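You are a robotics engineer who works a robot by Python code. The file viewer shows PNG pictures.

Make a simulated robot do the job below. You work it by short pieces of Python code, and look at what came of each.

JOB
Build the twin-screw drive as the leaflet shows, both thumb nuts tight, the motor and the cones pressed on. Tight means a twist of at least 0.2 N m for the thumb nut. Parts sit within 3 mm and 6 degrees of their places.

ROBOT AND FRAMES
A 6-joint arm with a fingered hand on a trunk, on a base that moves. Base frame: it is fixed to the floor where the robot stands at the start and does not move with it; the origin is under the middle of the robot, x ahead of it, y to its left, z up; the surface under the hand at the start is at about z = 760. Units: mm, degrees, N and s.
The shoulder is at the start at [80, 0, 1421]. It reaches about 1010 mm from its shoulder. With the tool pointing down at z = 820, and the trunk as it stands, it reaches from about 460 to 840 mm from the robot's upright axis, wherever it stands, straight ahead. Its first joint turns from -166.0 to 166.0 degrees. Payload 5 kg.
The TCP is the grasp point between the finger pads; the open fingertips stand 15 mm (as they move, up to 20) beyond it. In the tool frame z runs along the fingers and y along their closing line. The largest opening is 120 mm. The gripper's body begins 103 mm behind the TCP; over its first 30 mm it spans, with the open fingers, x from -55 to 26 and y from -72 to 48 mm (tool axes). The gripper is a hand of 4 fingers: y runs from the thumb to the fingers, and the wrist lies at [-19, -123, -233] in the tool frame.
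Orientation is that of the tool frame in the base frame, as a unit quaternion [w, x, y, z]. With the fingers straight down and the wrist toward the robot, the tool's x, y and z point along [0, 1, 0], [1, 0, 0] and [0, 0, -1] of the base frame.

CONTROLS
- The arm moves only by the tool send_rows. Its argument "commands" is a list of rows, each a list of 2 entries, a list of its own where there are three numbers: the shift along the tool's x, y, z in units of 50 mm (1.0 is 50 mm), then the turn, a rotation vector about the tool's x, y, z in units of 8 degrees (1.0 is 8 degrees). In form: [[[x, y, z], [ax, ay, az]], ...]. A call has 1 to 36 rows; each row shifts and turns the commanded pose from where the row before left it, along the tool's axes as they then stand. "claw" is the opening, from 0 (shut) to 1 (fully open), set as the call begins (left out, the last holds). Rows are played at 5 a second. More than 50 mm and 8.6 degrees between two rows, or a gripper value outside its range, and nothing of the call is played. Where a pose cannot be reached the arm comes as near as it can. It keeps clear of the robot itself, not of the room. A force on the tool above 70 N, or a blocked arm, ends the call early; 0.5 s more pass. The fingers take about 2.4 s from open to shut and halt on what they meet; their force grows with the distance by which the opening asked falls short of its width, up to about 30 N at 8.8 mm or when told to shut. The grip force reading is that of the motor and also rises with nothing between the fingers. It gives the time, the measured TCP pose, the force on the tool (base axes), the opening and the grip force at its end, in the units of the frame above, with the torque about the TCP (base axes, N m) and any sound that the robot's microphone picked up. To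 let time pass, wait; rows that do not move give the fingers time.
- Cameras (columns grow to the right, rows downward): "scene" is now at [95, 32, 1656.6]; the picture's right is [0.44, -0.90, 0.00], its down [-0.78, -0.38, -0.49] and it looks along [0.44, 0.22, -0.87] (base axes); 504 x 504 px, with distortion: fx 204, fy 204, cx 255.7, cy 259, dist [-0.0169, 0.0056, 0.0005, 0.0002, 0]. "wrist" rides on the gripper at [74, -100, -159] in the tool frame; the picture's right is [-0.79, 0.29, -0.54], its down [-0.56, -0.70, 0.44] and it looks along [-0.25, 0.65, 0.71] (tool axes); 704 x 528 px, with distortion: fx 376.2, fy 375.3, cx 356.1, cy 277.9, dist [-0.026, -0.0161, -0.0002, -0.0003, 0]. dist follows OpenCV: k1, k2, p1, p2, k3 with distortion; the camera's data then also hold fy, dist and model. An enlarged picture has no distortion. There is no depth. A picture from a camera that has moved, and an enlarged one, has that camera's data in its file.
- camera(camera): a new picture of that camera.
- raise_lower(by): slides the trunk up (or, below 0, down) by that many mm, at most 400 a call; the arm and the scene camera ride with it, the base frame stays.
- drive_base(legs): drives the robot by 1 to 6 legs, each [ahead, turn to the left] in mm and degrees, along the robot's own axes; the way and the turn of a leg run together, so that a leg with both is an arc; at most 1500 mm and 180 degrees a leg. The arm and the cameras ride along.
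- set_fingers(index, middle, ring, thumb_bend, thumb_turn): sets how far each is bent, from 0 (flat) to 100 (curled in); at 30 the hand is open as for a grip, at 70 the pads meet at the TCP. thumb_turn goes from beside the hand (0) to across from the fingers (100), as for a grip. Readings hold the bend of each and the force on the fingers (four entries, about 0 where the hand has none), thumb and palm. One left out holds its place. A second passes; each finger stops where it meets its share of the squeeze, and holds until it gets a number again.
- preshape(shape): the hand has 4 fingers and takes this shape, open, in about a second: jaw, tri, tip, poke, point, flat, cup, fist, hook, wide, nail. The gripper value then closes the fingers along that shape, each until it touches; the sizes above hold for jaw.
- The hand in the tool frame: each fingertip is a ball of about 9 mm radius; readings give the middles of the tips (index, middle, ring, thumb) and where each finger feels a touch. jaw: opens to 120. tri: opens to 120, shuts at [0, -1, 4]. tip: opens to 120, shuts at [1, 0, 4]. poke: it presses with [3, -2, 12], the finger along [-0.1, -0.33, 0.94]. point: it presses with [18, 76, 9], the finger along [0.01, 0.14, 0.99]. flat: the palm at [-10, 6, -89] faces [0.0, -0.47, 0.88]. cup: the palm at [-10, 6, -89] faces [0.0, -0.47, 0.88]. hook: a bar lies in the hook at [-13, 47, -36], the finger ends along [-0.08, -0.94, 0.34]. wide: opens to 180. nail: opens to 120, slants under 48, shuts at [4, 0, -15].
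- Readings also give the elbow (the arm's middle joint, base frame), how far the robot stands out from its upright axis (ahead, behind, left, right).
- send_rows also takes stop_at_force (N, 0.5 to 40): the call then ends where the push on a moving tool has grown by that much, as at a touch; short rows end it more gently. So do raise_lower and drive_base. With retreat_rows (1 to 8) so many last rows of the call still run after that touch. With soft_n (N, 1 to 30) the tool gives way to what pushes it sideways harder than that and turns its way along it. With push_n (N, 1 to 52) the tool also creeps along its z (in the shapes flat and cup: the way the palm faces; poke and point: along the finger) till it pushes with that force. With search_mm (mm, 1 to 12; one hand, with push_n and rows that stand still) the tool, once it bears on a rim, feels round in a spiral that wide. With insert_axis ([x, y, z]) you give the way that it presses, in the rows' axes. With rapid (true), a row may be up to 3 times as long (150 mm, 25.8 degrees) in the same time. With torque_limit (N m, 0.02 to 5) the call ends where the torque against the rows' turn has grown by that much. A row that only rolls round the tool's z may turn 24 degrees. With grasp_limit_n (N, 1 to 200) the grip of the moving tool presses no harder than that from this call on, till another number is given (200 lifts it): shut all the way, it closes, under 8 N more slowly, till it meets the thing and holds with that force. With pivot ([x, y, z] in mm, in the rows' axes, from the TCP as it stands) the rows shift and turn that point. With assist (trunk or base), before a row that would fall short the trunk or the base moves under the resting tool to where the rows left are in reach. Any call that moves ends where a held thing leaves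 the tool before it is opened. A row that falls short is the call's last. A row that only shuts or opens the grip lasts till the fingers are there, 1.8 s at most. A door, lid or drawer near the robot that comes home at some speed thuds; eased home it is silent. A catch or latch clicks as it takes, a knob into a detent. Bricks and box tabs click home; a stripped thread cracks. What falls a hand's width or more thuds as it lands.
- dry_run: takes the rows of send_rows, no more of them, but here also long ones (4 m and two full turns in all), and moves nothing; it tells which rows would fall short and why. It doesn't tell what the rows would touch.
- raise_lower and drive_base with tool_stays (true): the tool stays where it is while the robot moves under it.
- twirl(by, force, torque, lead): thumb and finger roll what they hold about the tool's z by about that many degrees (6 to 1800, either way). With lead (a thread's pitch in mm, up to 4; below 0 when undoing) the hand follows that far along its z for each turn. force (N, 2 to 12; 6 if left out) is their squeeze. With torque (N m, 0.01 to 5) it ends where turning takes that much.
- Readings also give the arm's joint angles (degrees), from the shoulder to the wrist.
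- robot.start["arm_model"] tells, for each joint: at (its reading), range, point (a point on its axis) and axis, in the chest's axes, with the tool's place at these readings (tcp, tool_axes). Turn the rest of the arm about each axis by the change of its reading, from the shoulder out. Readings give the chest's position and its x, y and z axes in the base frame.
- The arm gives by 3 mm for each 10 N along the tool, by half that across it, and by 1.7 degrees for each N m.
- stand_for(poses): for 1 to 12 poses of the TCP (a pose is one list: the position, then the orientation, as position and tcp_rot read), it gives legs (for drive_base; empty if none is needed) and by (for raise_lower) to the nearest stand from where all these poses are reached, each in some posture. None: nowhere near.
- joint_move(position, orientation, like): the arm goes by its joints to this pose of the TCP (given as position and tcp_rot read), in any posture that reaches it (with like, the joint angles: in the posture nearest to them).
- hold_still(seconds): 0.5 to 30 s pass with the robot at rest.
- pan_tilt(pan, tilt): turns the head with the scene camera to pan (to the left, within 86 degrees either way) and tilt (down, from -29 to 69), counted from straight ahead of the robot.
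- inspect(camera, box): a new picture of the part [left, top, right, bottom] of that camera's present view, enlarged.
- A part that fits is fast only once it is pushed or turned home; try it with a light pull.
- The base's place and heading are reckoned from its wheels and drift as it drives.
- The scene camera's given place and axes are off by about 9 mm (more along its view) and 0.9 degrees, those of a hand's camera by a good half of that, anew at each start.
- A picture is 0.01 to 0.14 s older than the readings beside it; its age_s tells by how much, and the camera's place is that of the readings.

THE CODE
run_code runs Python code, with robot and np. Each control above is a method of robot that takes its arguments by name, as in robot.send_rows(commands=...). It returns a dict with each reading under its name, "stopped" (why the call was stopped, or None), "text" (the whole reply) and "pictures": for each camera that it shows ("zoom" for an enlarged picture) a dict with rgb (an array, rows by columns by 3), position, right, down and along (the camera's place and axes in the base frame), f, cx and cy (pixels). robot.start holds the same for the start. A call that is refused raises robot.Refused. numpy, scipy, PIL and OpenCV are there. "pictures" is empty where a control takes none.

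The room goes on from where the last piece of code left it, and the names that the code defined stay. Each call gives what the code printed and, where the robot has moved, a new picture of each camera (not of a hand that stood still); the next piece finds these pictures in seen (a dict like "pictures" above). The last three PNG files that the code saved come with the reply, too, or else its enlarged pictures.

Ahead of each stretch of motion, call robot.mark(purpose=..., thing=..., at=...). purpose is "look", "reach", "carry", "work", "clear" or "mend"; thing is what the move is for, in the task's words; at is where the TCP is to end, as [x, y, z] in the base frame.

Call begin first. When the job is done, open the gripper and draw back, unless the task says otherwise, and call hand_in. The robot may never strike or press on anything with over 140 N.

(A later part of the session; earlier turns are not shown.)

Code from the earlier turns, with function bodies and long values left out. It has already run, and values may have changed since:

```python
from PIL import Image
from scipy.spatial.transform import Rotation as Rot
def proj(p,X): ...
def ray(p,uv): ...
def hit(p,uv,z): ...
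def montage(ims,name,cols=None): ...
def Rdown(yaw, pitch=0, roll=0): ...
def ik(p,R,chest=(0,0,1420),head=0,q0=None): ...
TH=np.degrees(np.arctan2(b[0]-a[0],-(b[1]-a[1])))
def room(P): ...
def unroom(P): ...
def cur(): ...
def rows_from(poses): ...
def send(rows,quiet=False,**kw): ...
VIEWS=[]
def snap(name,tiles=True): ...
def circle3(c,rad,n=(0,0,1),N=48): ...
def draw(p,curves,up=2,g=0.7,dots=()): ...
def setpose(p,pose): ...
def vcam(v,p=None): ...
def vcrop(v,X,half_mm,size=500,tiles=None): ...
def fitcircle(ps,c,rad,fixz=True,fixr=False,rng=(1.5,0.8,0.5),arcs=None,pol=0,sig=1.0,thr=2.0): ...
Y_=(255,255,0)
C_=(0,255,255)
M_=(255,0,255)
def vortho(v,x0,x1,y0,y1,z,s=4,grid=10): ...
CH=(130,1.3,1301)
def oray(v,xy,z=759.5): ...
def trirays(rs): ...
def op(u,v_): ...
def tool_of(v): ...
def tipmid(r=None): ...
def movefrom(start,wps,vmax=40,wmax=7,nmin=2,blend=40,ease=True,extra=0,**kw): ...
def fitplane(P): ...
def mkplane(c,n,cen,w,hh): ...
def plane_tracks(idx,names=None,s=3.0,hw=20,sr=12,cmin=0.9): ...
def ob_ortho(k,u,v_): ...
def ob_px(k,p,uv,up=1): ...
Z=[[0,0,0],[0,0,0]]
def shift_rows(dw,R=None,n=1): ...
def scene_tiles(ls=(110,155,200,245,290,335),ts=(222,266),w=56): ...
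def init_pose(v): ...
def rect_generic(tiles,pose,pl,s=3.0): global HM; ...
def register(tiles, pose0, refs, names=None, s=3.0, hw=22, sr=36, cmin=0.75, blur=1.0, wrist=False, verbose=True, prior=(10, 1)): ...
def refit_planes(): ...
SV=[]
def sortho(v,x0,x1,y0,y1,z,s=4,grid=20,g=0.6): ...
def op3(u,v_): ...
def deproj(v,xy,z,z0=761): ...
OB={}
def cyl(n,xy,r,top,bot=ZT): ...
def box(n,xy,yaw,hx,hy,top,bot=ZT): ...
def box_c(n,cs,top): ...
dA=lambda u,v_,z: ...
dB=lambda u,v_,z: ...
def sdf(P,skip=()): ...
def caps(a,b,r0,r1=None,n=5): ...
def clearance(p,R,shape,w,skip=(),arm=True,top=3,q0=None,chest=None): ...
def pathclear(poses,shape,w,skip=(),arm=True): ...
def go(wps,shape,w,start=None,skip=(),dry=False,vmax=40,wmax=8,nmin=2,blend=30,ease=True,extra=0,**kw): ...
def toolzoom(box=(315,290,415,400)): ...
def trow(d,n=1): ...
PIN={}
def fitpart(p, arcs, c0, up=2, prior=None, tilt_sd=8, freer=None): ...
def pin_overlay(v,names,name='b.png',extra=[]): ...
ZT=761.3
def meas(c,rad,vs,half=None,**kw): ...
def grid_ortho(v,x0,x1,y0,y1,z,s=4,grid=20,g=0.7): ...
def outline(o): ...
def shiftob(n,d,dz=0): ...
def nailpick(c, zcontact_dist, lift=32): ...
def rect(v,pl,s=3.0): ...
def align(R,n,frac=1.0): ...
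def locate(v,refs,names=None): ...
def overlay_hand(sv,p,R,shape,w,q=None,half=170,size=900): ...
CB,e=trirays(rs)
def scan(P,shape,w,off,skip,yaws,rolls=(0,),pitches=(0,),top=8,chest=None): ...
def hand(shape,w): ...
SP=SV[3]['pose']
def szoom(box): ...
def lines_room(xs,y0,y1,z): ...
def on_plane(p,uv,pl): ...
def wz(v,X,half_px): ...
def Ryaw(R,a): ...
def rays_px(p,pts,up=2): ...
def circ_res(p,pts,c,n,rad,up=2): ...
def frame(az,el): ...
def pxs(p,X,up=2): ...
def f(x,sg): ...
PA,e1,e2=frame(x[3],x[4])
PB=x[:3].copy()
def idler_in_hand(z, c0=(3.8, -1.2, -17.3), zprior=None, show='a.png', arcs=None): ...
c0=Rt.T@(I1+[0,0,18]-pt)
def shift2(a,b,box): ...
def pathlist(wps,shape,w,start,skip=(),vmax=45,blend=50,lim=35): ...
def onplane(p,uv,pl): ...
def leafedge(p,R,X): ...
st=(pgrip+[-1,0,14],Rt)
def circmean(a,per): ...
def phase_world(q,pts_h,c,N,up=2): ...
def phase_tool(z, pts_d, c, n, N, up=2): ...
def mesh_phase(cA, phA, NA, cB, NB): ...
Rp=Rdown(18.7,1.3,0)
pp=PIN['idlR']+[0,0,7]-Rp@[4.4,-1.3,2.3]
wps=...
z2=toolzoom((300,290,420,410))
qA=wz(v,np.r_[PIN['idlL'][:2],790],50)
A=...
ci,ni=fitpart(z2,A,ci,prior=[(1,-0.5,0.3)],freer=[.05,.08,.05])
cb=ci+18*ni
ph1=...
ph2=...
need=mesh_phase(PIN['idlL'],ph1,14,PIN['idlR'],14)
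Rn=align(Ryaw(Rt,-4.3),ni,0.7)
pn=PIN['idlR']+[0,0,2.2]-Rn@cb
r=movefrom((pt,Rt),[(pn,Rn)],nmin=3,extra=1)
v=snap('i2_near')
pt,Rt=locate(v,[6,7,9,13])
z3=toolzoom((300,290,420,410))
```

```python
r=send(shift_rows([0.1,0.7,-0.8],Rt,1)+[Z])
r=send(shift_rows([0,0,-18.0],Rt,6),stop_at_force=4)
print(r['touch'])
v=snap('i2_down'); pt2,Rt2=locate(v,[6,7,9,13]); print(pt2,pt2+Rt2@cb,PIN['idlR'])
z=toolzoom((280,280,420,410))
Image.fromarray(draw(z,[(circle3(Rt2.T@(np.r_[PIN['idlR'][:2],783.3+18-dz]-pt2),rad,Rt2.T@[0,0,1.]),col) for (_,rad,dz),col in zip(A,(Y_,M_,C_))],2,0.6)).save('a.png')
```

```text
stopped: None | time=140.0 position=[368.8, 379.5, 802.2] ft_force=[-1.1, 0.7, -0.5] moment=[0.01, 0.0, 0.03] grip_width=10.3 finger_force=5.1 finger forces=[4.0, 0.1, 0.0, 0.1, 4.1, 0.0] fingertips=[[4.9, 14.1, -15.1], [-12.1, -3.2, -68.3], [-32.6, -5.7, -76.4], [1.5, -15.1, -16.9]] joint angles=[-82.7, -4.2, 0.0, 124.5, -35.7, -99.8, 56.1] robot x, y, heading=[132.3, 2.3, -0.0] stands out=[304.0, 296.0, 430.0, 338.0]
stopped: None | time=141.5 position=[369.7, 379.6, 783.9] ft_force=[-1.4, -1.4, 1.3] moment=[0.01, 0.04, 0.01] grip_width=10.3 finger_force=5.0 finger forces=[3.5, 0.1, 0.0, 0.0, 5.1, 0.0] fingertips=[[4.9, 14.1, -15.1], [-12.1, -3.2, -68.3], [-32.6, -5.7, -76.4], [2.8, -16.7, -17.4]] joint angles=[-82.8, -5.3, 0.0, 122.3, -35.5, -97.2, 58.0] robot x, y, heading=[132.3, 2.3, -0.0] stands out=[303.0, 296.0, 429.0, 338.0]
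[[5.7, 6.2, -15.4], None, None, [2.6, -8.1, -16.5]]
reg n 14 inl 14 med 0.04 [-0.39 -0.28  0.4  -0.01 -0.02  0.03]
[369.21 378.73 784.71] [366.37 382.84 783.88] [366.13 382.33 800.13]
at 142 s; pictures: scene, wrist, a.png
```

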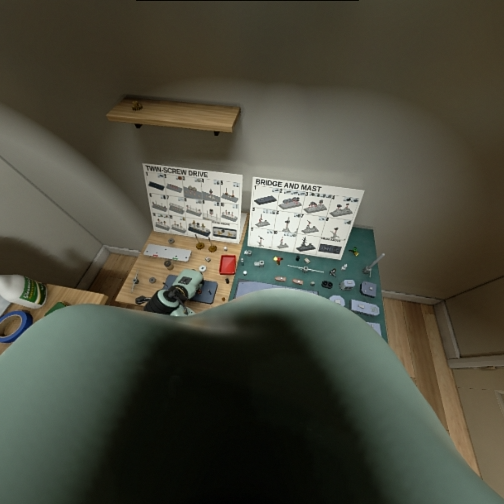

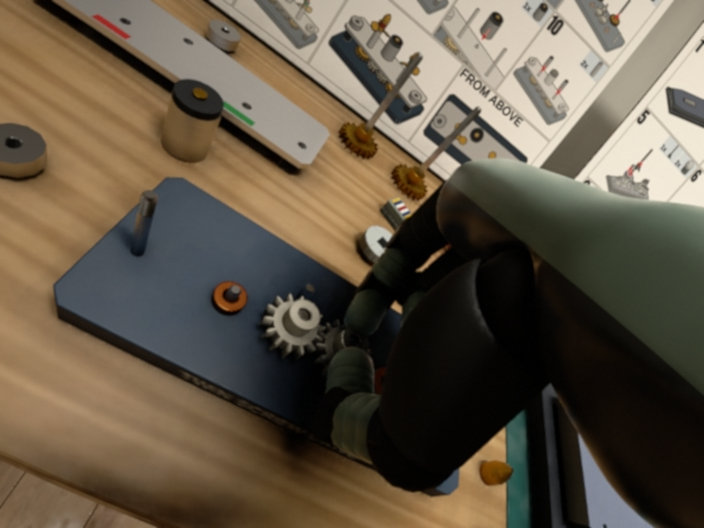

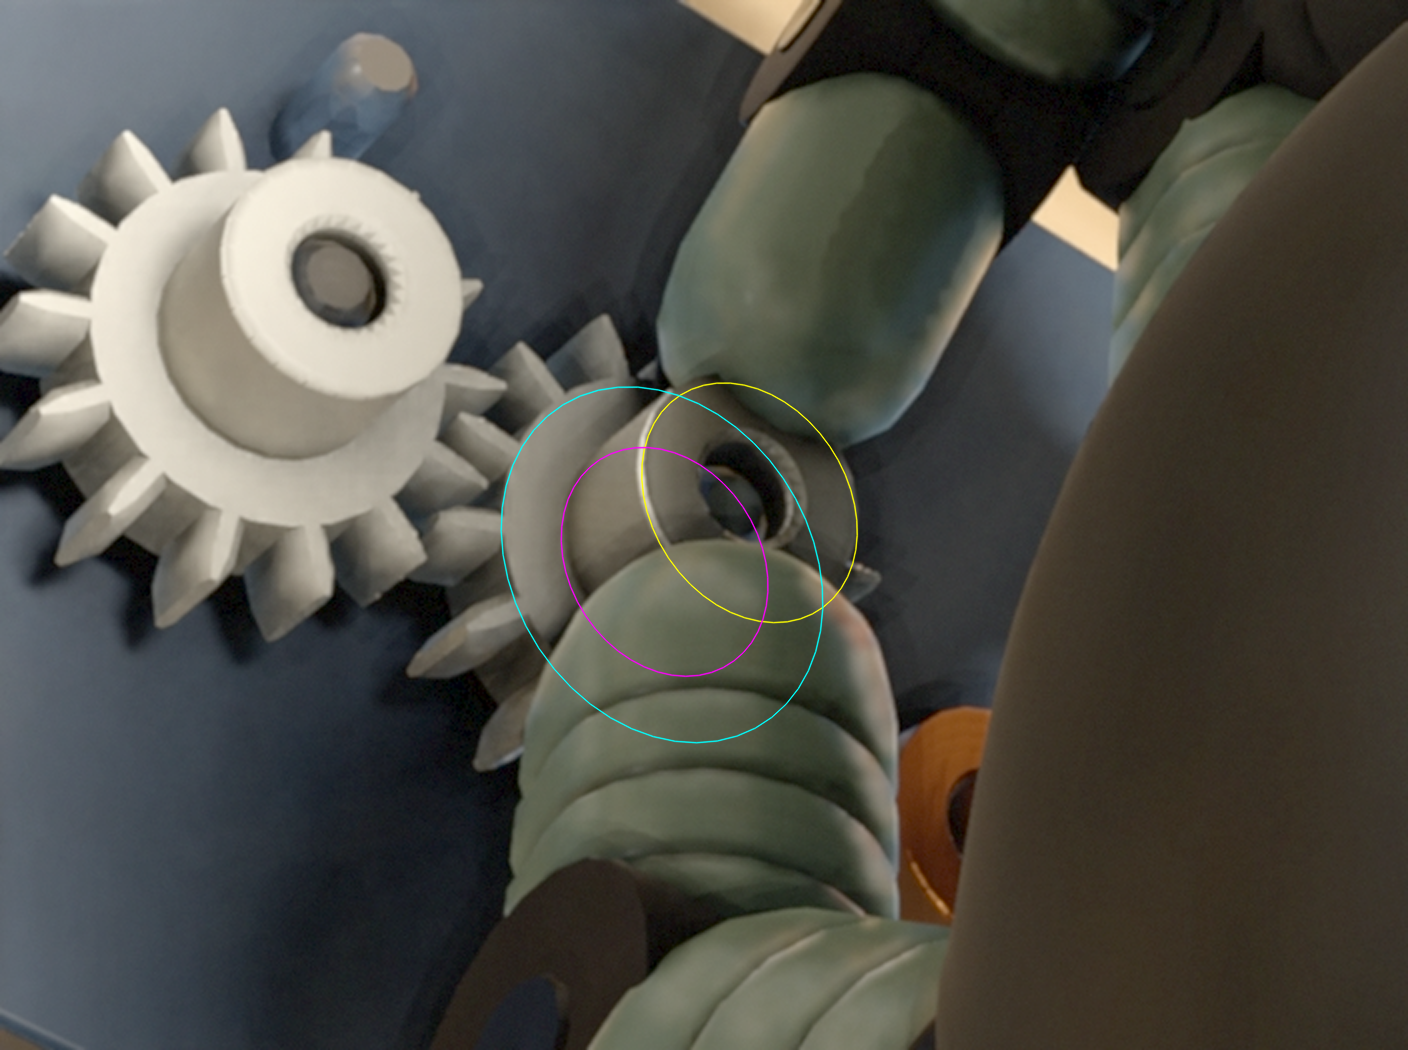

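```python
pS=(pt2,Rt2); cyl('idl2',PIN['idlR'],15.6,791.5); cyl('idl2h',PIN['idlR'],7.5,801.5)
print(PB,PA)
v16=VIEWS[16]
q=vcrop(v16,[698,-97,768],45,800)
cur_=[(circle3(PB+hh*PA,rr,PA),col) for hh,rr,col in ((0,7.5,Y_),(6,11.55,C_),(14,11.55,C_),(24,6,M_),(35.5,2,M_))]
montage([draw(q,[],1,0.6),draw(q,cur_,1,0.6)],'a.png')
zs=szoom([290,232,390,312]); Image.fromarray(draw(zs,[],2,0.7,dots=[(PB,Y_)])).save('b.png')
```

```text
[699.59 -90.63 776.7 ] [-0.28 -0.87 -0.4 ]
at 142 s; pictures: a.png, b.png
```

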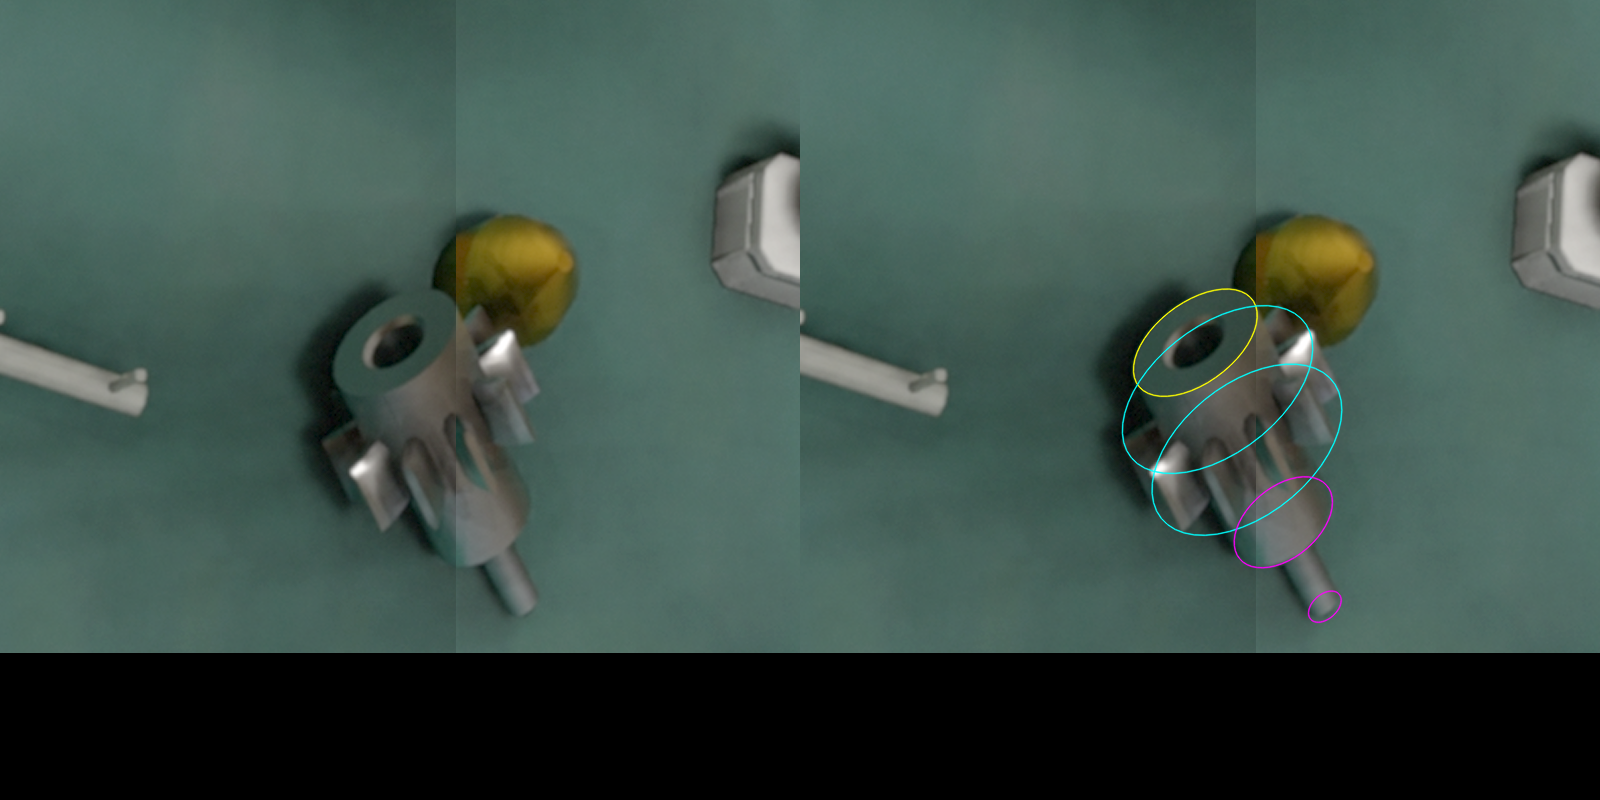

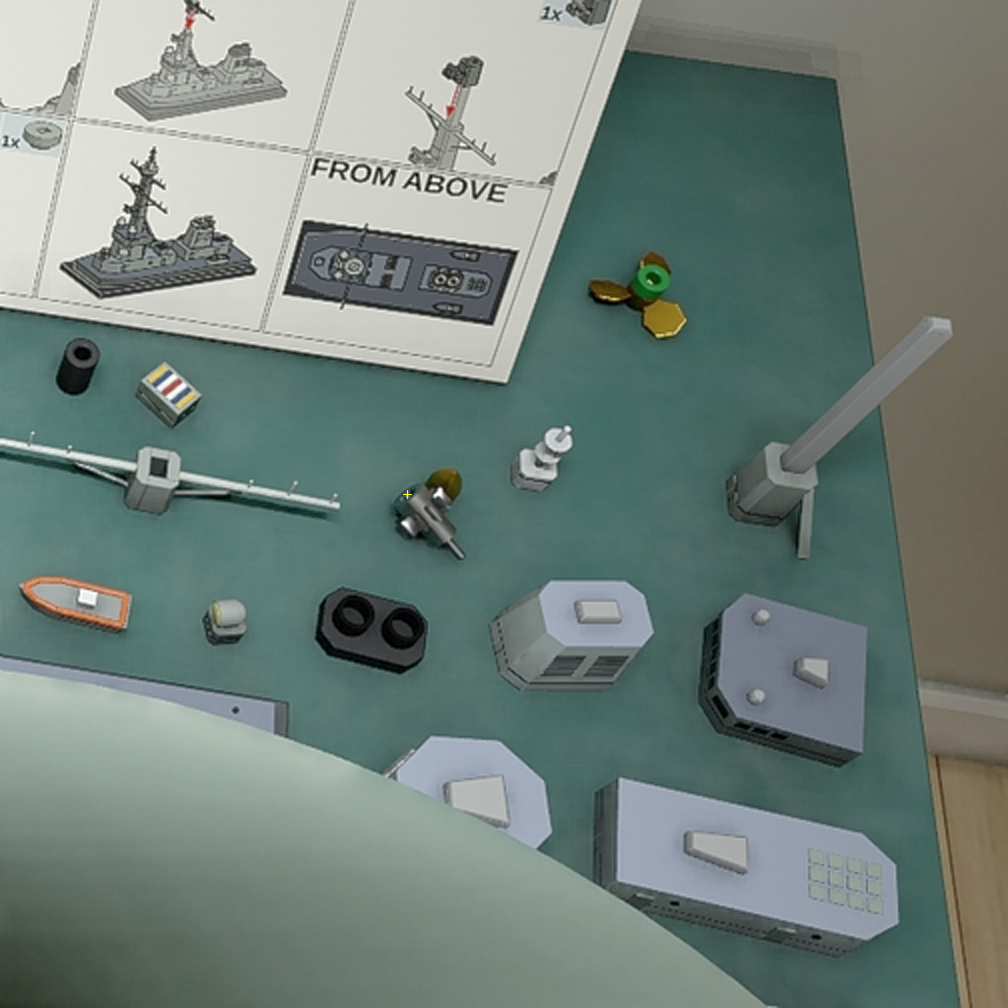

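```python
print(robot.start['arm_model'])
TABLE=('b',unroom([654,36.5]),TH,276,511.5,ZT,ZT-30)
def clearT(p,R,shape,w,skip=(),arm=True,top=3,q0=None):
    OB['table']=TABLE
    try: return clearance(p,R,shape,w,skip,arm,top,q0)
    finally: OB.pop('table')
GC=PB+10*PA; print(GC)
for shape,off in (('nail',(4,-1,-16)),('tip',(0.4,-0.5,4.3))):
    for ro in (0,15,20,25,30,35,40,45):
        R=Rdown(-18,0,ro); p=GC-R@off
        print(shape,ro,clearT(p,R,shape,32,('pinion','cone2'),top=4))
```

```text
{'at': [-26.38, 10.71, 0.0, 118.8, -15.56, -95.29, 20.14], 'range': [[-164.0, 164.0], [-66.0, 124.0], [0.0, 0.0], [2.0, 147.0], [-164.0, 164.0], [-115.0, 115.0], [-172.0, 172.0]], 'point': [[79.9, -0.1, 105.1], [79.9, -0.1, 0.1], [100.2, 10.0, -119.9], [181.8, 50.4, -392.8], [279.0, 98.7, -353.4], [438.7, 177.9, -206.4], [480.9, 177.9, -262.3]], 'axis': [[0.0001, 0.0001, -1.0], [0.4443, -0.8959, 0.0], [0.0, 0.0, 0.0], [0.4443, -0.8959, 0.0], [0.6912, 0.3427, 0.6363], [0.2752, -0.9389, 0.2069], [0.6018, 0.0004, -0.7987]], 'slides': [False, False, False, False, False, False, False], 'tcp': [561.7, 197.4, -439.4], 'tool_axes': [[-0.0002, 1.0, 0.0003], [1.0, 0.0002, -0.0001], [-0.0001, 0.0003, -1.0]]}
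[696.74 -99.35 772.72]
nail 0 ([('funnel', -12.6, 18), ('spire', -3.2, 41), ('house1', -0.6, 47), ('table', 1.6, 0)], 'q=[ 13.   1. 112.  -3. -76.   5.] err=0')
nail 15 ([('funnel', -13.8, 18), ('house1', -10.8, 46), ('spire', -5.4, 41), ('table', 1.5, 0)], 'q=[ 22.   0. 110.  15. -74.   2.] err=0')
nail 20 ([('house1', -14.3, 45), ('funnel', -14.2, 18), ('spire', -6.8, 42), ('table', 1.5, 0)], 'q=[ 24.   0. 109.  21. -73.   1.] err=0')
nail 25 ([('house1', -18.1, 45), ('funnel', -14.6, 18), ('spire', -7.3, 42), ('table', 1.5, 15)], 'q=[ 27.   0. 107.  27. -73.  -0.] err=0')
nail 30 ([('house1', -20.3, 45), ('funnel', -15.2, 18), ('spire', -8.3, 11), ('table', 1.4, 15)], 'q=[ 29.   0. 105.  32. -72.  -2.] err=0')
nail 35 ([('house1', -22.2, 45), ('funnel', -15.8, 18), ('spire', -10.4, 11), ('table', 1.0, 54)], 'q=[ 31.   1. 103.  38. -72.  -3.] err=0')
nail 40 ([('house1', -23.5, 45), ('funnel', -16.5, 18), ('spire', -12.0, 11), ('table', -3.2, 54)], 'q=[ 33.   1. 101.  44. -72.  -4.] err=0')
nail 45 ([('house1', -24.5, 45), ('funnel', -17.2, 18), ('spire', -13.9, 11), ('table', -7.4, 54)], 'q=[ 35.   1.  98.  49. -72.  -6.] err=0')
tip 0 ([('funnel', 0.2, 17), ('table', 2.3, 15), ('house1', 7.4, 49), ('spire', 8.5, 39)], 'q=[ 13.   2. 114.  -3. -79.   5.] err=0')
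tip 15 ([('house1', -7.5, 49), ('funnel', -2.2, 18), ('table', 2.2, 15), ('spire', 3.1, 39)], 'q=[ 22.   1. 113.  15. -77.   3.] err=0')
tip 20 ([('house1', -10.5, 49), ('funnel', -3.1, 18), ('spire', 1.1, 8), ('table', 2.1, 15)], 'q=[ 25.   1. 112.  21. -76.   2.] err=0')
tip 25 ([('house1', -13.4, 48), ('funnel', -4.0, 18), ('spire', -1.3, 8), ('table', 2.0, 15)], 'q=[ 28.   1. 110.  27. -76.   0.] err=0')
tip 30 ([('house1', -18.2, 48), ('funnel', -5.0, 18), ('spire', -3.5, 8), ('table', 1.9, 15)], 'q=[ 30.   1. 108.  32. -75.  -1.] err=0')
tip 35 ([('house1', -20.2, 48), ('funnel', -6.0, 18), ('spire', -5.4, 8), ('table', 1.9, 15)], 'q=[ 33.   1. 105.  38. -75.  -2.] err=0')
tip 40 ([('house1', -24.6, 47), ('funnel', -7.0, 18), ('spire', -6.6, 8), ('table', 1.8, 15)], 'q=[ 35.   2. 103.  44. -75.  -3.] err=0')
tip 45 ([('house1', -26.8, 47), ('spire', -8.2, 9), ('funnel', -7.8, 18), ('table', 1.7, 15)], 'q=[ 37.   2. 100.  49. -75.  -5.] err=0')
at 142 s; pictures: none, as the robot has not moved
```

```python
zs=szoom([312,262,360,310])
def obcurves(names): return [(outline(OB[n]),Y_) for n in names]
Image.fromarray(draw(zs,obcurves(['funnel','house1','spire','cone2','gun','yard2']),2,0.7)).save('a.png')
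Image.fromarray(draw(vcam(v16),obcurves(['funnel','house1','spire','cone2','gun','yard2']),2,0.7)).save('b.png')
print([(i,VIEWS[i]['name'],proj(vcam(VIEWS[i]),[660,-130,790]).round(0)) for i in range(len(VIEWS)) if 'pose' in VIEWS[i]])
print(len(SV),[type(s) for s in SV],[s.keys() if isinstance(s,dict) else None for s in SV])
```

```text
[(0, 'v1', array([496., 463.])), (1, 'v2', array([585., 451.])), (2, 'w1_above', array([659., 515.])), (3, 'w1_low', array([-6.75e+07, -1.52e+09])), (4, 'w1_search', array([323., 130.])), (5, 'w1_low2', array([548., 223.])), (6, 'w1_over', array([390., 325.])), (7, 'w1_near', array([156.,  19.])), (8, 'w2_hover', array([451., -88.])), (9, 'w2_over', array([ -8063., -14974.])), (10, 'w2_touch', array([-4500., -8767.])), (11, 'w3_hover', array([ 580., -175.])), (12, 'w3_over', array([-247., -521.])), (13, 'plate3', array([604., 594.])), (14, 'corner1', array([ 37215., -87220.])), (15, 'pinion_hover', array([-3.28e+12,  9.74e+12])), (16, 'dropped', array([371., 566.])), (17, 'w4_hover', array([ 3793026., -1462383.])), (18, 'w4_over', array([741., 540.])), (19, 'w4_touch', array([755., 538.])), (20, 'i1_hover', array([26424430., 73333028.])), (21, 'i1_grip', array([2256194., 5809106.])), (22, 'i1_grip2', array([1875864., 4805087.])), (23, 'i1_lift', array([ 5651078., 14989692.])), (24, 'i1_over', array([ -932., -1560.])), (25, 'i1_down', array([-1450., -2209.])), (26, 'i1_down2', array([-1795., -2648.])), (27, 'i1_placed', array([ -772., -1342.])), (28, 'i2_hover', array([  75924., -320419.])), (29, 'i2_low', array([-4197262.,  4345448.])), (30, 'i2_over', array([729., 508.])), (31, 'i2_near', array([740., 472.])), (32, 'i2_down', array([756., 470.]))]
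4 [<class 'dict'>, <class 'dict'>, <class 'dict'>, <class 'dict'>] [dict_keys(['name', 'tiles', 'pose', 'w']), dict_keys(['name', 'tiles', 'pose', 'w']), dict_keys(['name', 'tiles', 'pose', 'w']), dict_keys(['name', 'tiles', 'pose', 'w'])]
at 142 s; pictures: a.png, b.png
```

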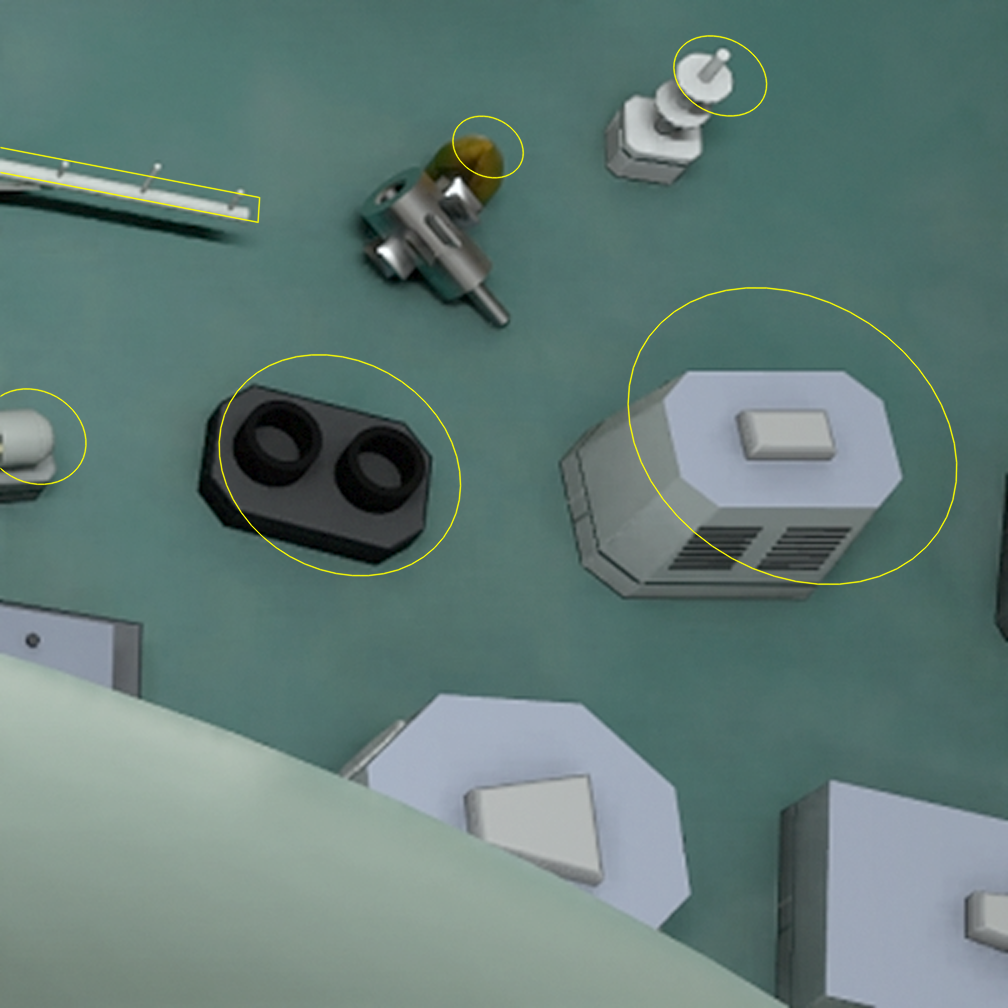

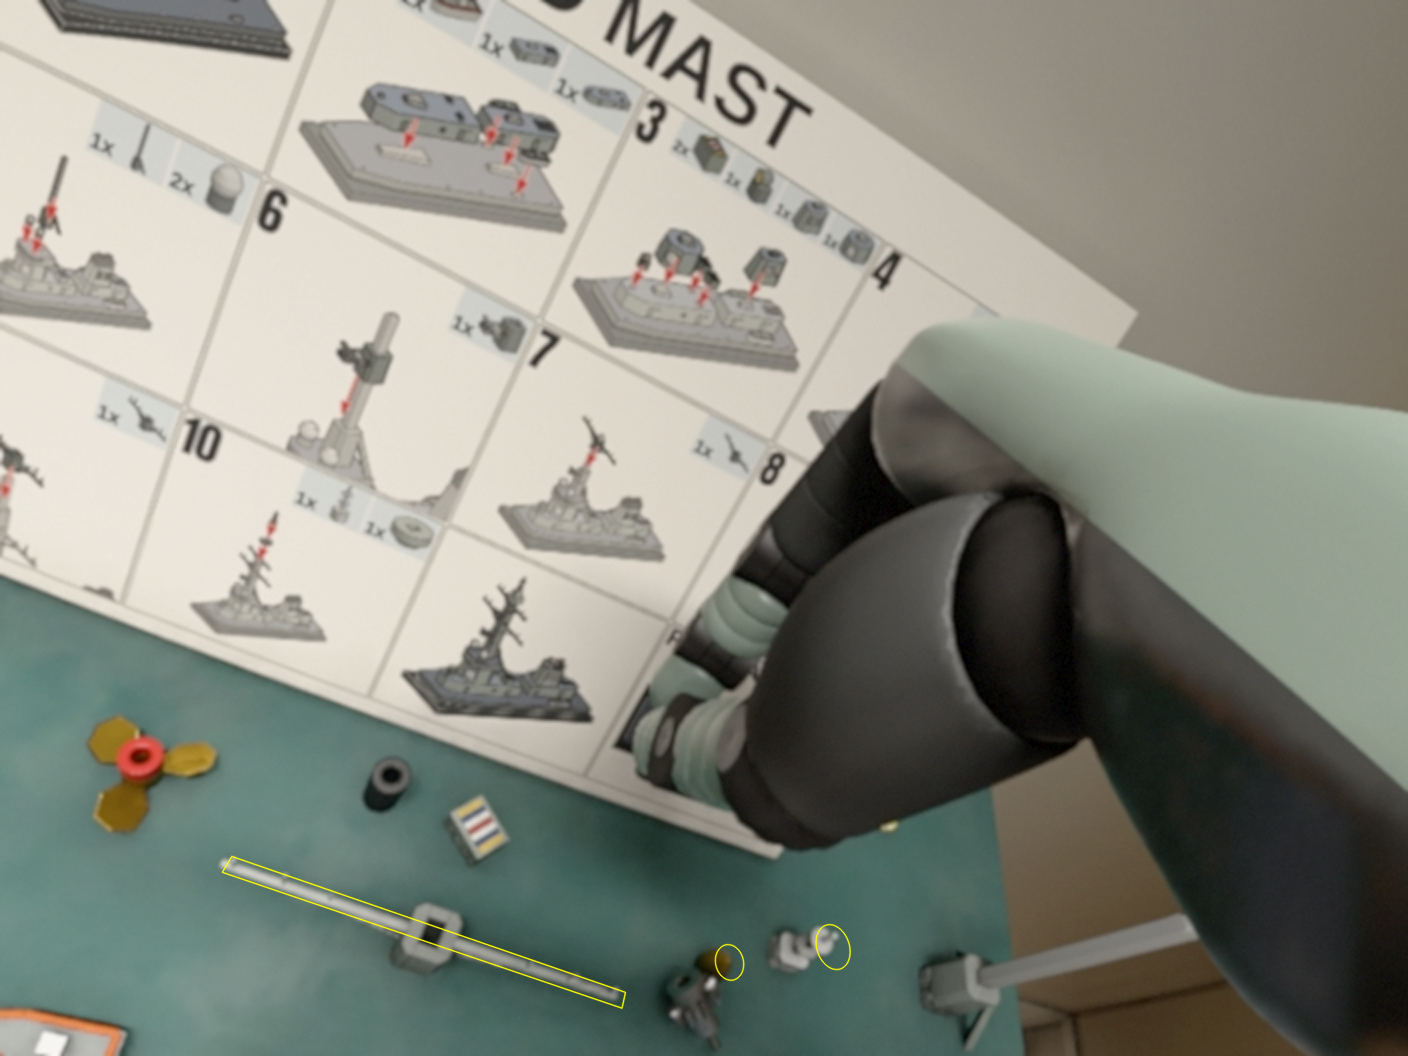

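```python
U=lambda u,w,up=2:((u+.5)/up-.5,(w+.5)/up-.5)
def vert(p,uv_base,uv_top,z0=ZT):
    B=hit(p,uv_base,z0); X,res=trirays([(B,np.array([0,0,1.])),(np.asarray(p['position']),ray(p,uv_top))]); return B,X[2],res
B,zt,res=vert(zs,U(707.5,519),U(783,438)); print('house1',B,zt,res)
top=np.array([hit(zs,U(*u),zt) for u in [(687,372),(845,372),(882,398),(902,478),(862,508),(722,505),(680,474),(664,400)]]); print(top.round(0))
ten=np.array([hit(zs,U(*u),zt+5) for u in [(748,410),(826,410),(833,447),(752,447)]]); print(ten.round(0))
B2,z2_,res=vert(zs,U(378,564),U(390,545)); print('funnel box',B2,z2_,res)
fb=np.array([hit(zs,U(*u),z2_) for u in [(250,385),(405,420),(432,455),(422,520),(390,545),(232,505),(205,470),(217,408)]]); print(fb.round(0))
B3,z3_,res=vert(zs,U(268,452),U(276,436),z2_); print('stack',B3,z3_,res)
B4,z4_,res=vert(zs,U(645,148),U(723,54)); print('spire',B4,z4_,res, hit(zs,U(705,78),z4_-9))
print('cone',hit(zs,U(463,176),ZT), trirays([(np.asarray(zs['position']),ray(zs,U(489,141))),(np.asarray(q['position']),ray(q,(565,262)))]))
print('yard tip',hit(zs,U(250,213),778))
qq=[vcrop(SV[i],[665,-125,775],75,700) for i in (0,2)]
montage([draw(x,[(np.vstack([top,top[:1]]),Y_),(np.vstack([fb,fb[:1]]),Y_)],1,0.7) for x in qq],'a.png')
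```

```text
house1 [ 666.23 -169.84  761.3 ] 800.5162606927354 [0.44, 0.44]
[[ 672. -149.  801.]
 [ 685. -176.  801.]
 [ 683. -184.  801.]
 [ 668. -191.  801.]
 [ 659. -186.  801.]
 [ 648. -162.  801.]
 [ 651. -153.  801.]
 [ 664. -147.  801.]]
[[ 666. -160.  806.]
 [ 673. -174.  806.]
 [ 666. -177.  806.]
 [ 659. -163.  806.]]
funnel box [ 627.97 -114.07  761.3 ] 770.2962437114759 [0.3, 0.3]
[[ 649.  -79.  770.]
 [ 655. -109.  770.]
 [ 650. -116.  770.]
 [ 636. -118.  770.]
 [ 628. -113.  770.]
 [ 623.  -83.  770.]
 [ 627.  -76.  770.]
 [ 641.  -75.  770.]]
stack [636.53 -86.41 770.3 ] 777.3941575858779 [0.3, 0.3]
spire [ 742.17 -137.76  761.3 ] 802.8238477026152 [0.06, 0.06] [ 741.43 -137.91  793.82]
cone [ 719.   -105.69  761.3 ] (array([ 715.97, -104.73,  781.24]), [0.42, 0.42])
yard tip [681.11 -66.81 778.  ]
at 142 s; pictures: a.png
```

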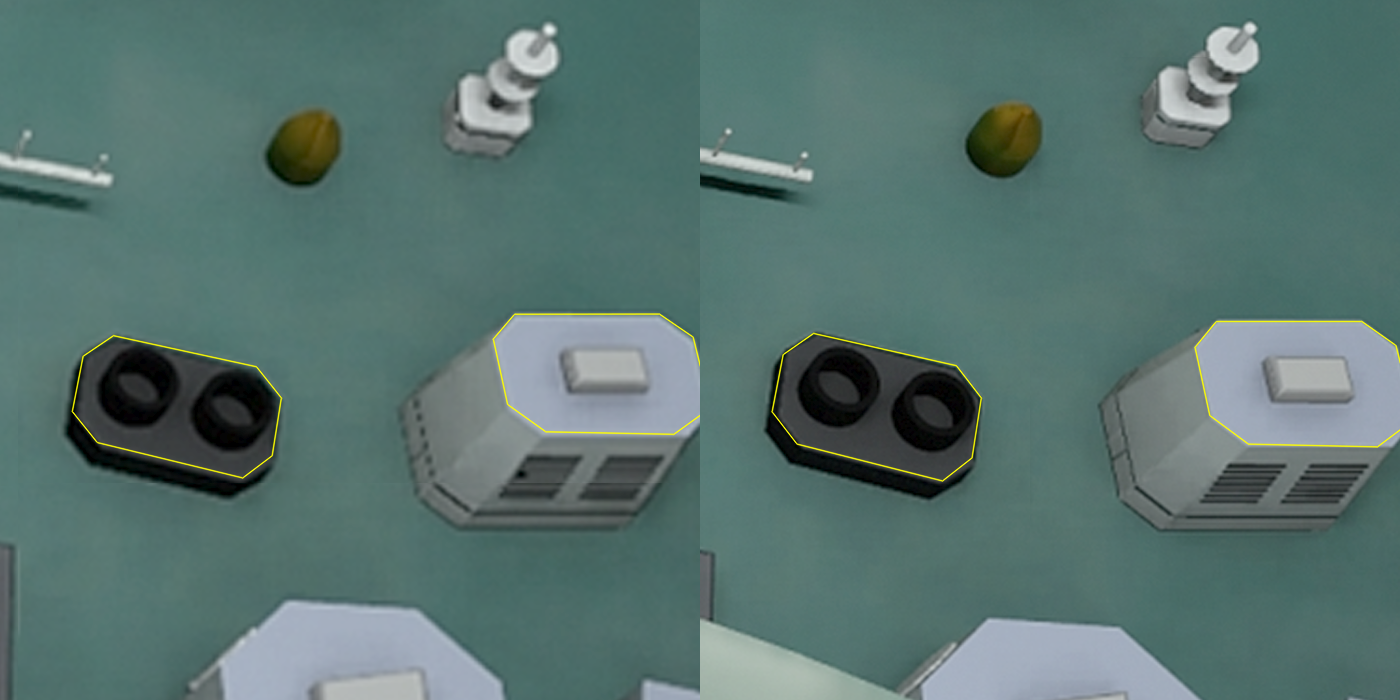

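```python
box('house1',(666,-169),25,14,22.5,801.5); box('house1b',(666,-169),25,18,27,778); box('house1t',(666,-168.5),25,4.5,8.5,807.5)
box('funnel',(639,-96),11,14,21,771); cyl('stack1',(636.5,-86.4),7.8,778.5); cyl('stack2',(640.5,-105.5),7.8,778.5)
cyl('spire',(740.5,-138),6,796); cyl('spiret',(740.5,-138),2,803.5); cyl('spireb',(740.5,-138),10,776)
for shape,off in (('nail',(4,-1,-16)),('tip',(0.4,-0.5,4.3))):
  for ro in (0,10,20,25,30,35):
    best=None
    for yaw in (-26,-22,-18,-14,-10):
      for pi in (-6,-3,0,3,6):
        R=Rdown(yaw,pi,ro); p=GC-R@off
        c,_=clearance(p,R,shape,31,('pinion','cone2'),False,3)
        if yaw==-18 and pi==0: c0=c
        if best is None or c[0][1]>best[0][0][1]: best=(c,yaw,pi)
    print(shape,ro,c0,best)
```

```text
nail 0 [('stack1', -3.6, 19), ('funnel', 0.4, 17), ('spire', 3.8, 41)] ([('spire', 0.6, 41), ('stack1', 1.7, 18), ('spiret', 2.0, 42)], -10, -6)
nail 10 [('stack1', -4.1, 19), ('funnel', -0.2, 17), ('spiret', 0.9, 42)] ([('stack1', -1.1, 19), ('spiret', -0.0, 42), ('spire', 0.6, 41)], -22, -3)
nail 20 [('stack1', -5.0, 19), ('house1', -4.4, 46), ('funnel', -1.0, 17)] ([('house1', -2.7, 46), ('stack1', -2.3, 19), ('spire', -1.6, 42)], -18, -3)
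nail 25 [('house1', -8.5, 45), ('stack1', -5.6, 19), ('spire', -2.4, 9)] ([('spire', -5.0, 42), ('house1', -4.4, 45), ('spiret', -3.5, 42)], -14, -3)
nail 30 [('house1', -10.5, 45), ('stack1', -6.2, 19), ('spiret', -4.6, 11)] ([('house1', -5.9, 45), ('spire', -5.6, 42), ('stack2', -3.9, 18)], -14, -3)
nail 35 [('house1', -11.8, 45), ('spiret', -7.2, 11), ('stack1', -7.0, 19)] ([('spire', -6.7, 42), ('house1', -5.2, 45), ('stack2', -3.9, 18)], -14, -6)
tip 0 [('funnel', 8.6, 16), ('yard2', 11.9, 17), ('stack1', 12.4, 18)] ([('yard2', 9.9, 17), ('funnel', 10.5, 16), ('spire', 11.8, 7)], -22, -3)
tip 10 [('funnel', 8.0, 16), ('stack2', 10.7, 17), ('spire', 11.3, 7)] ([('funnel', 8.9, 16), ('spiret', 9.3, 39), ('spire', 9.9, 39)], -18, -3)
tip 20 [('house1', 2.6, 49), ('funnel', 7.2, 16), ('spiret', 7.4, 9)] ([('funnel', 6.1, 16), ('spiret', 6.9, 41), ('stack2', 7.0, 18)], -10, 0)
tip 25 [('house1', -1.1, 49), ('house1t', 3.5, 47), ('spiret', 5.0, 9)] ([('house1', 3.5, 48), ('spiret', 5.3, 41), ('spire', 5.3, 39)], -10, 0)
tip 30 [('house1', -5.7, 48), ('house1t', -1.7, 46), ('spiret', 2.8, 9)] ([('spiret', 1.3, 41), ('spire', 1.4, 39), ('house1', 1.4, 47)], -10, -3)
tip 35 [('house1', -8.6, 47), ('house1t', -5.9, 45), ('spiret', 1.2, 9)] ([('spire', -1.6, 39), ('spiret', -1.1, 41), ('house1', -0.8, 46)], -10, -6)
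at 142 s; pictures: none, as the robot has not moved
```

```python
print(CB)
S=hand('tip',21); off=np.array([0.4,-0.5,4.3])
for ro in (-60,-65,-70,-75,-80):
    for pi in (0,-5,-10):
        R=Rdown(0,pi,ro); hgt=((S[:,:3]-off)@R.T)[:,2]-S[:,3]+12; k=np.argsort(hgt)[:1]
        print(ro,pi,[(int(i),round(hgt[i],1),S[i].round(0)) for i in k], 'fingers',hgt[:35].min().round(1),'palm',hgt[35:-8].min().round(1))
OB['table']=TABLE
res=[]
for xr in range(410,700,15):
    for yr in range(-470,540,15):
        P=unroom([xr,yr,ZT+12]); D=sdf(P[None],('table','pinion')); 
        if min(d[0] for d in D.values())<30: continue
        for yaw in range(-30,160,15):
            R=Rdown(yaw,-5,-73); p=P-R@off; c,_=clearance(p,R,'tip',26,('pinion','table'),False,1)
            if c[0][1]>5: res.append((c[0][1],xr,yr,yaw,p,R))
OB.pop('table'); print(len(res))
ok=[]
for o in res:
    q_,e,_=ik(o[4],o[5],CH)
    if e<1:
        c,info=clearT(o[4],o[5],'tip',26,('pinion',),q0=q_)
        if c[0][1]>0: ok.append((o[1:4],c,info))
print(len(ok))
for o in ok[:80]: print(o)
```

```text
[  77.36 -112.56 -182.94]
-60 0 [(15, np.float64(2.6), array([  0., -20.,   3.,  10.]))] fingers 2.6 palm 32.7
-60 -5 [(0, np.float64(2.2), array([ 0., 20.,  4.,  9.]))] fingers 2.2 palm 30.9
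-60 -10 [(0, np.float64(1.3), array([ 0., 20.,  4.,  9.]))] fingers 1.3 palm 28.8
-65 0 [(15, np.float64(2.5), array([  0., -20.,   3.,  10.]))] fingers 2.5 palm 24.9
-65 -5 [(0, np.float64(2.3), array([ 0., 20.,  4.,  9.]))] fingers 2.3 palm 23.4
-65 -10 [(0, np.float64(1.6), array([ 0., 20.,  4.,  9.]))] fingers 1.6 palm 21.6
-70 0 [(78, np.float64(-13.3), array([  77., -113., -183.,   17.]))] fingers 2.4 palm 16.9
-70 -5 [(78, np.float64(-10.2), array([  77., -113., -183.,   17.]))] fingers 2.4 palm 15.6
-70 -10 [(78, np.float64(-7.6), array([  77., -113., -183.,   17.]))] fingers 1.8 palm 14.2
-75 0 [(78, np.float64(-30.9), array([  77., -113., -183.,   17.]))] fingers 2.3 palm 8.6
-75 -5 [(78, np.float64(-28.5), array([  77., -113., -183.,   17.]))] fingers 2.5 palm 7.7
-75 -10 [(78, np.float64(-26.6), array([  77., -113., -183.,   17.]))] fingers 2.1 palm 6.6
-80 0 [(78, np.float64(-48.3), array([  77., -113., -183.,   17.]))] fingers 2.2 palm 0.3
-80 -5 [(78, np.float64(-46.7), array([  77., -113., -183.,   17.]))] fingers 2.5 palm -0.4
-80 -10 [(78, np.float64(-45.4), array([  77., -113., -183.,   17.]))] fingers 2.3 palm -1.1
29
27
((410, 415, 75), [('table', 2.4, 0), ('base', 17.1, 15), ('yard1', 19.5, 12)], 'q=[-111.   19.   66.  -75.  -92.   14.] err=0')
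((410, 415, 90), [('table', 2.4, 0), ('base', 11.2, 15), ('yard1', 34.6, 9)], 'q=[-112.    9.   81.  -75.  -79.    7.] err=0')
((410, 415, 105), [('table', 2.4, 0), ('base', 5.7, 15), ('nut2', 42.5, 0)], 'q=[-110.   -0.   92.  -73.  -63.   -0.] err=0')
((410, 430, 75), [('table', 2.4, 0), ('yard1', 8.4, 11), ('base', 27.5, 15)], 'q=[-111.   22.   62.  -75.  -91.   16.] err=0')
((410, 430, 90), [('table', 2.4, 0), ('yard1', 21.3, 9), ('base', 22.1, 15)], 'q=[-112.   11.   78.  -76.  -78.    7.] err=0')
((410, 430, 105), [('table', 2.4, 0), ('base', 17.9, 15), ('yard1', 34.7, 8)], 'q=[-110.    2.   89.  -73.  -63.    0.] err=0')
((410, 430, 120), [('table', 2.4, 0), ('base', 12.7, 17), ('yard1', 44.7, 5)], 'q=[-105.   -6.   98.  -67.  -44.   -9.] err=0')
((410, 445, 90), [('table', 2.4, 0), ('yard1', 10.4, 9), ('base', 35.4, 15)], 'q=[-111.   14.   74.  -76.  -78.    8.] err=0')
((410, 445, 105), [('table', 2.4, 0), ('yard1', 22.1, 7), ('base', 31.2, 16)], 'q=[-110.    4.   87.  -73.  -63.    1.] err=0')
((410, 445, 120), [('table', 2.4, 0), ('base', 23.9, 18), ('yard1', 30.6, 5)], 'q=[-105.   -4.   96.  -67.  -44.   -9.] err=0')
((410, 445, 135), [('table', 2.4, 0), ('base', 14.0, 19), ('yard1', 34.5, 0)], 'q=[-96. -10. 102. -47. -24. -31.] err=0')
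((410, 445, 150), [('table', 2.4, 0), ('base', 5.2, 21), ('nut2', 32.3, 15)], 'q=[ -84.  -12.  104.   30.  -18. -112.] err=0')
((410, 460, 105), [('table', 2.4, 0), ('yard1', 9.5, 5), ('yard1h', 31.1, 0)], 'q=[-110.    6.   84.  -74.  -63.    1.] err=0')
((410, 460, 120), [('table', 2.4, 0), ('yard1', 16.2, 2), ('base', 35.3, 19)], 'q=[-105.   -2.   94.  -67.  -45.   -9.] err=0')
((410, 460, 135), [('table', 2.4, 0), ('yard1', 19.6, 0), ('base', 26.2, 19)], 'q=[-97.  -8. 100. -48. -24. -31.] err=0')
((410, 460, 150), [('table', 2.4, 0), ('base', 14.7, 22), ('yard1', 23.6, 0)], 'q=[ -85.  -10.  102.   26.  -18. -108.] err=0')
((410, 475, 150), [('table', 2.4, 0), ('yard1', 9.6, 0), ('base', 24.1, 25)], 'q=[ -86.   -8.  100.   23.  -18. -105.] err=0')
((425, 415, 75), [('table', 2.4, 0), ('base', 6.7, 15), ('yard1', 9.7, 13)], 'q=[-109.   19.   66.  -76.  -90.   14.] err=0')
((425, 430, 90), [('table', 2.4, 0), ('yard1', 14.4, 11), ('base', 16.9, 15)], 'q=[-110.   11.   78.  -75.  -77.    7.] err=0')
((425, 430, 105), [('table', 2.4, 0), ('base', 11.0, 17), ('yard1', 27.1, 9)], 'q=[-108.    2.   90.  -73.  -61.   -1.] err=0')
((425, 445, 105), [('table', 2.4, 0), ('yard1', 14.1, 9), ('base', 24.4, 18)], 'q=[-108.    4.   87.  -73.  -61.   -0.] err=0')
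((425, 445, 120), [('table', 2.4, 0), ('base', 14.6, 19), ('yard1', 26.0, 7)], 'q=[-103.   -4.   96.  -66.  -42.  -10.] err=0')
((425, 445, 135), [('table', 2.4, 0), ('base', 6.0, 21), ('nut2', 24.1, 15)], 'q=[-93. -10. 101. -43. -22. -36.] err=0')
((425, 460, 120), [('table', 2.4, 0), ('yard1', 11.6, 6), ('yard1h', 23.6, 0)], 'q=[-103.   -2.   94.  -66.  -42.  -10.] err=0')
((425, 460, 135), [('table', 2.4, 0), ('base', 18.1, 22), ('yard1', 18.7, 0)], 'q=[-94.  -8.  99. -44. -23. -35.] err=0')
((425, 460, 150), [('table', 2.4, 0), ('base', 6.5, 23), ('nut2', 14.8, 15)], 'q=[ -82.   -9.  101.   33.  -19. -115.] err=0')
((425, 475, 150), [('table', 2.4, 0), ('yard1', 7.1, 0), ('base', 13.3, 25)], 'q=[ -84.   -8.   99.   30.  -19. -112.] err=0')
at 142 s; pictures: none, as the robot has not moved
```

```python
sc=setpose(robot.camera(camera='scene')['pictures']['scene'],SP)
for u in [(110,293),(103,305),(45,285),(25,280),(15,325),(120,303),(150,235)]: print(u,hit(sc,u,ZT).round(0),room(hit(sc,u,ZT)).round(0))
zz=szoom([0,235,190,350]); Image.fromarray(draw(zz,[],2,0.7)).save('a.png')
def dry(wps,start=None):
    P=[start or cur()]+wps
    r=robot.dry_run(commands=rows_from(P)); print(r['text'][:600])
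for yaw in (105,112,120,128):
  for (xr,yr) in ((425,440),(428,445),(432,440)):
    P=unroom([xr,yr,ZT+12.5]); R=Rdown(yaw,0,-80); p=P-R@off
    print(yaw,xr,yr,clearT(p,R,'tip',30,('pinion',),top=4), ik(p,R,CH)[2][[3,5]].round(0).tolist())
P=unroom([428,443,ZT+12.5]); R=Rdown(116,0,-80); p=P-R@off
dry([(cur()[0]+[0,0,80],cur()[1]),(p+[0,0,80],Rdown(90,0,-30)),(p+[0,0,40],R),(p,R)])
```

```text
(110, 293) [211. 685. 761.] [395. 598. 761.]
(103, 305) [161. 672. 761.] [344. 599. 761.]
(45, 285) [114. 958. 761.] [379. 887. 761.]
(25, 280) [  91. 1055.  761.] [384. 987. 761.]
(15, 325) [-45. 913. 761.] [213. 888. 761.]
(120, 303) [198. 617. 761.] [363. 536. 761.]
(150, 235) [512. 734. 761.] [698. 561. 761.]
105 425 440 ([('table', 2.7, 15), ('base', 16.0, 18), ('yard1', 22.1, 8), ('nut2', 33.2, 0)], 'q=[-108.    1.   86.  -83.  -55.    5.] err=0') [[196.0, 43.0, 894.0], [93.0, 364.0, 834.0]]
105 428 445 ([('table', 2.7, 15), ('yard1', 16.3, 8), ('base', 18.9, 19), ('yard1h', 27.7, 0)], 'q=[-107.    1.   85.  -83.  -55.    5.] err=0') [[195.0, 48.0, 895.0], [95.0, 369.0, 834.0]]
105 432 440 ([('table', 2.7, 15), ('base', 12.5, 19), ('yard1', 19.1, 9), ('nut2', 26.8, 0)], 'q=[-107.    1.   86.  -83.  -54.    5.] err=0') [[197.0, 43.0, 894.0], [100.0, 366.0, 834.0]]
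112 425 440 ([('table', 2.7, 15), ('base', 11.6, 19), ('yard1', 27.7, 7), ('nut2', 34.0, 15)], 'q=[-105.   -3.   90.  -82.  -46.    3.] err=0') [[206.0, 17.0, 892.0], [116.0, 342.0, 834.0]]
112 428 445 ([('table', 2.7, 15), ('base', 13.7, 19), ('yard1', 22.0, 7), ('nut2', 29.1, 15)], 'q=[-105.   -2.   89.  -82.  -45.    3.] err=0') [[205.0, 22.0, 893.0], [118.0, 348.0, 834.0]]
112 432 440 ([('table', 2.7, 15), ('base', 7.4, 19), ('yard1', 25.4, 8), ('nut2', 28.0, 15)], 'q=[-104.   -3.   90.  -82.  -45.    3.] err=0') [[206.0, 17.0, 892.0], [123.0, 344.0, 834.0]]
120 425 440 ([('table', 2.7, 15), ('base', 5.7, 19), ('nut2', 30.9, 15), ('yard1', 33.0, 6)], 'q=[-101.   -7.   94.  -81.  -34.   -0.] err=0') [[212.0, -10.0, 892.0], [146.0, 321.0, 834.0]]
120 428 445 ([('table', 2.7, 15), ('base', 8.5, 19), ('nut2', 25.8, 15), ('yard1', 27.5, 6)], 'q=[-101.   -6.   93.  -80.  -34.   -0.] err=0') [[211.0, -5.0, 892.0], [147.0, 326.0, 834.0]]
120 432 440 ([('base', 2.5, 19), ('table', 2.7, 15), ('nut2', 25.0, 15), ('yard1', 31.6, 7)], 'q=[-100.   -7.   94.  -80.  -33.   -0.] err=0') [[212.0, -9.0, 892.0], [153.0, 323.0, 834.0]]
128 425 440 ([('base', 0.9, 19), ('table', 2.7, 15), ('nut2', 27.6, 15), ('postL', 34.7, 18)], 'q=[-96. -10.  97. -77. -21.  -5.] err=0') [[213.0, -32.0, 893.0], [178.0, 303.0, 834.0]]
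128 428 445 ([('table', 2.7, 15), ('base', 3.3, 21), ('nut2', 22.5, 15), ('yard1', 31.3, 0)], 'q=[-96.  -9.  96. -76. -21.  -6.] err=0') [[213.0, -26.0, 893.0], [180.0, 309.0, 834.0]]
128 432 440 ([('base', -2.9, 21), ('table', 2.7, 15), ('nut2', 21.8, 15), ('postL', 29.1, 19)], 'q=[-95. -10.  96. -76. -20.  -6.] err=0') [[213.0, -30.0, 893.0], [185.0, 305.0, 834.0]]
every row is in reach
fingertips at the last pose, as now bent (base frame): [[262.0, 549.0, 773.0], [225.0, 513.0, 799.0], [223.0, 509.0, 821.0], [274.0, 522.0, 775.0]]
at 142 s; pictures: scene, wrist, a.png
```

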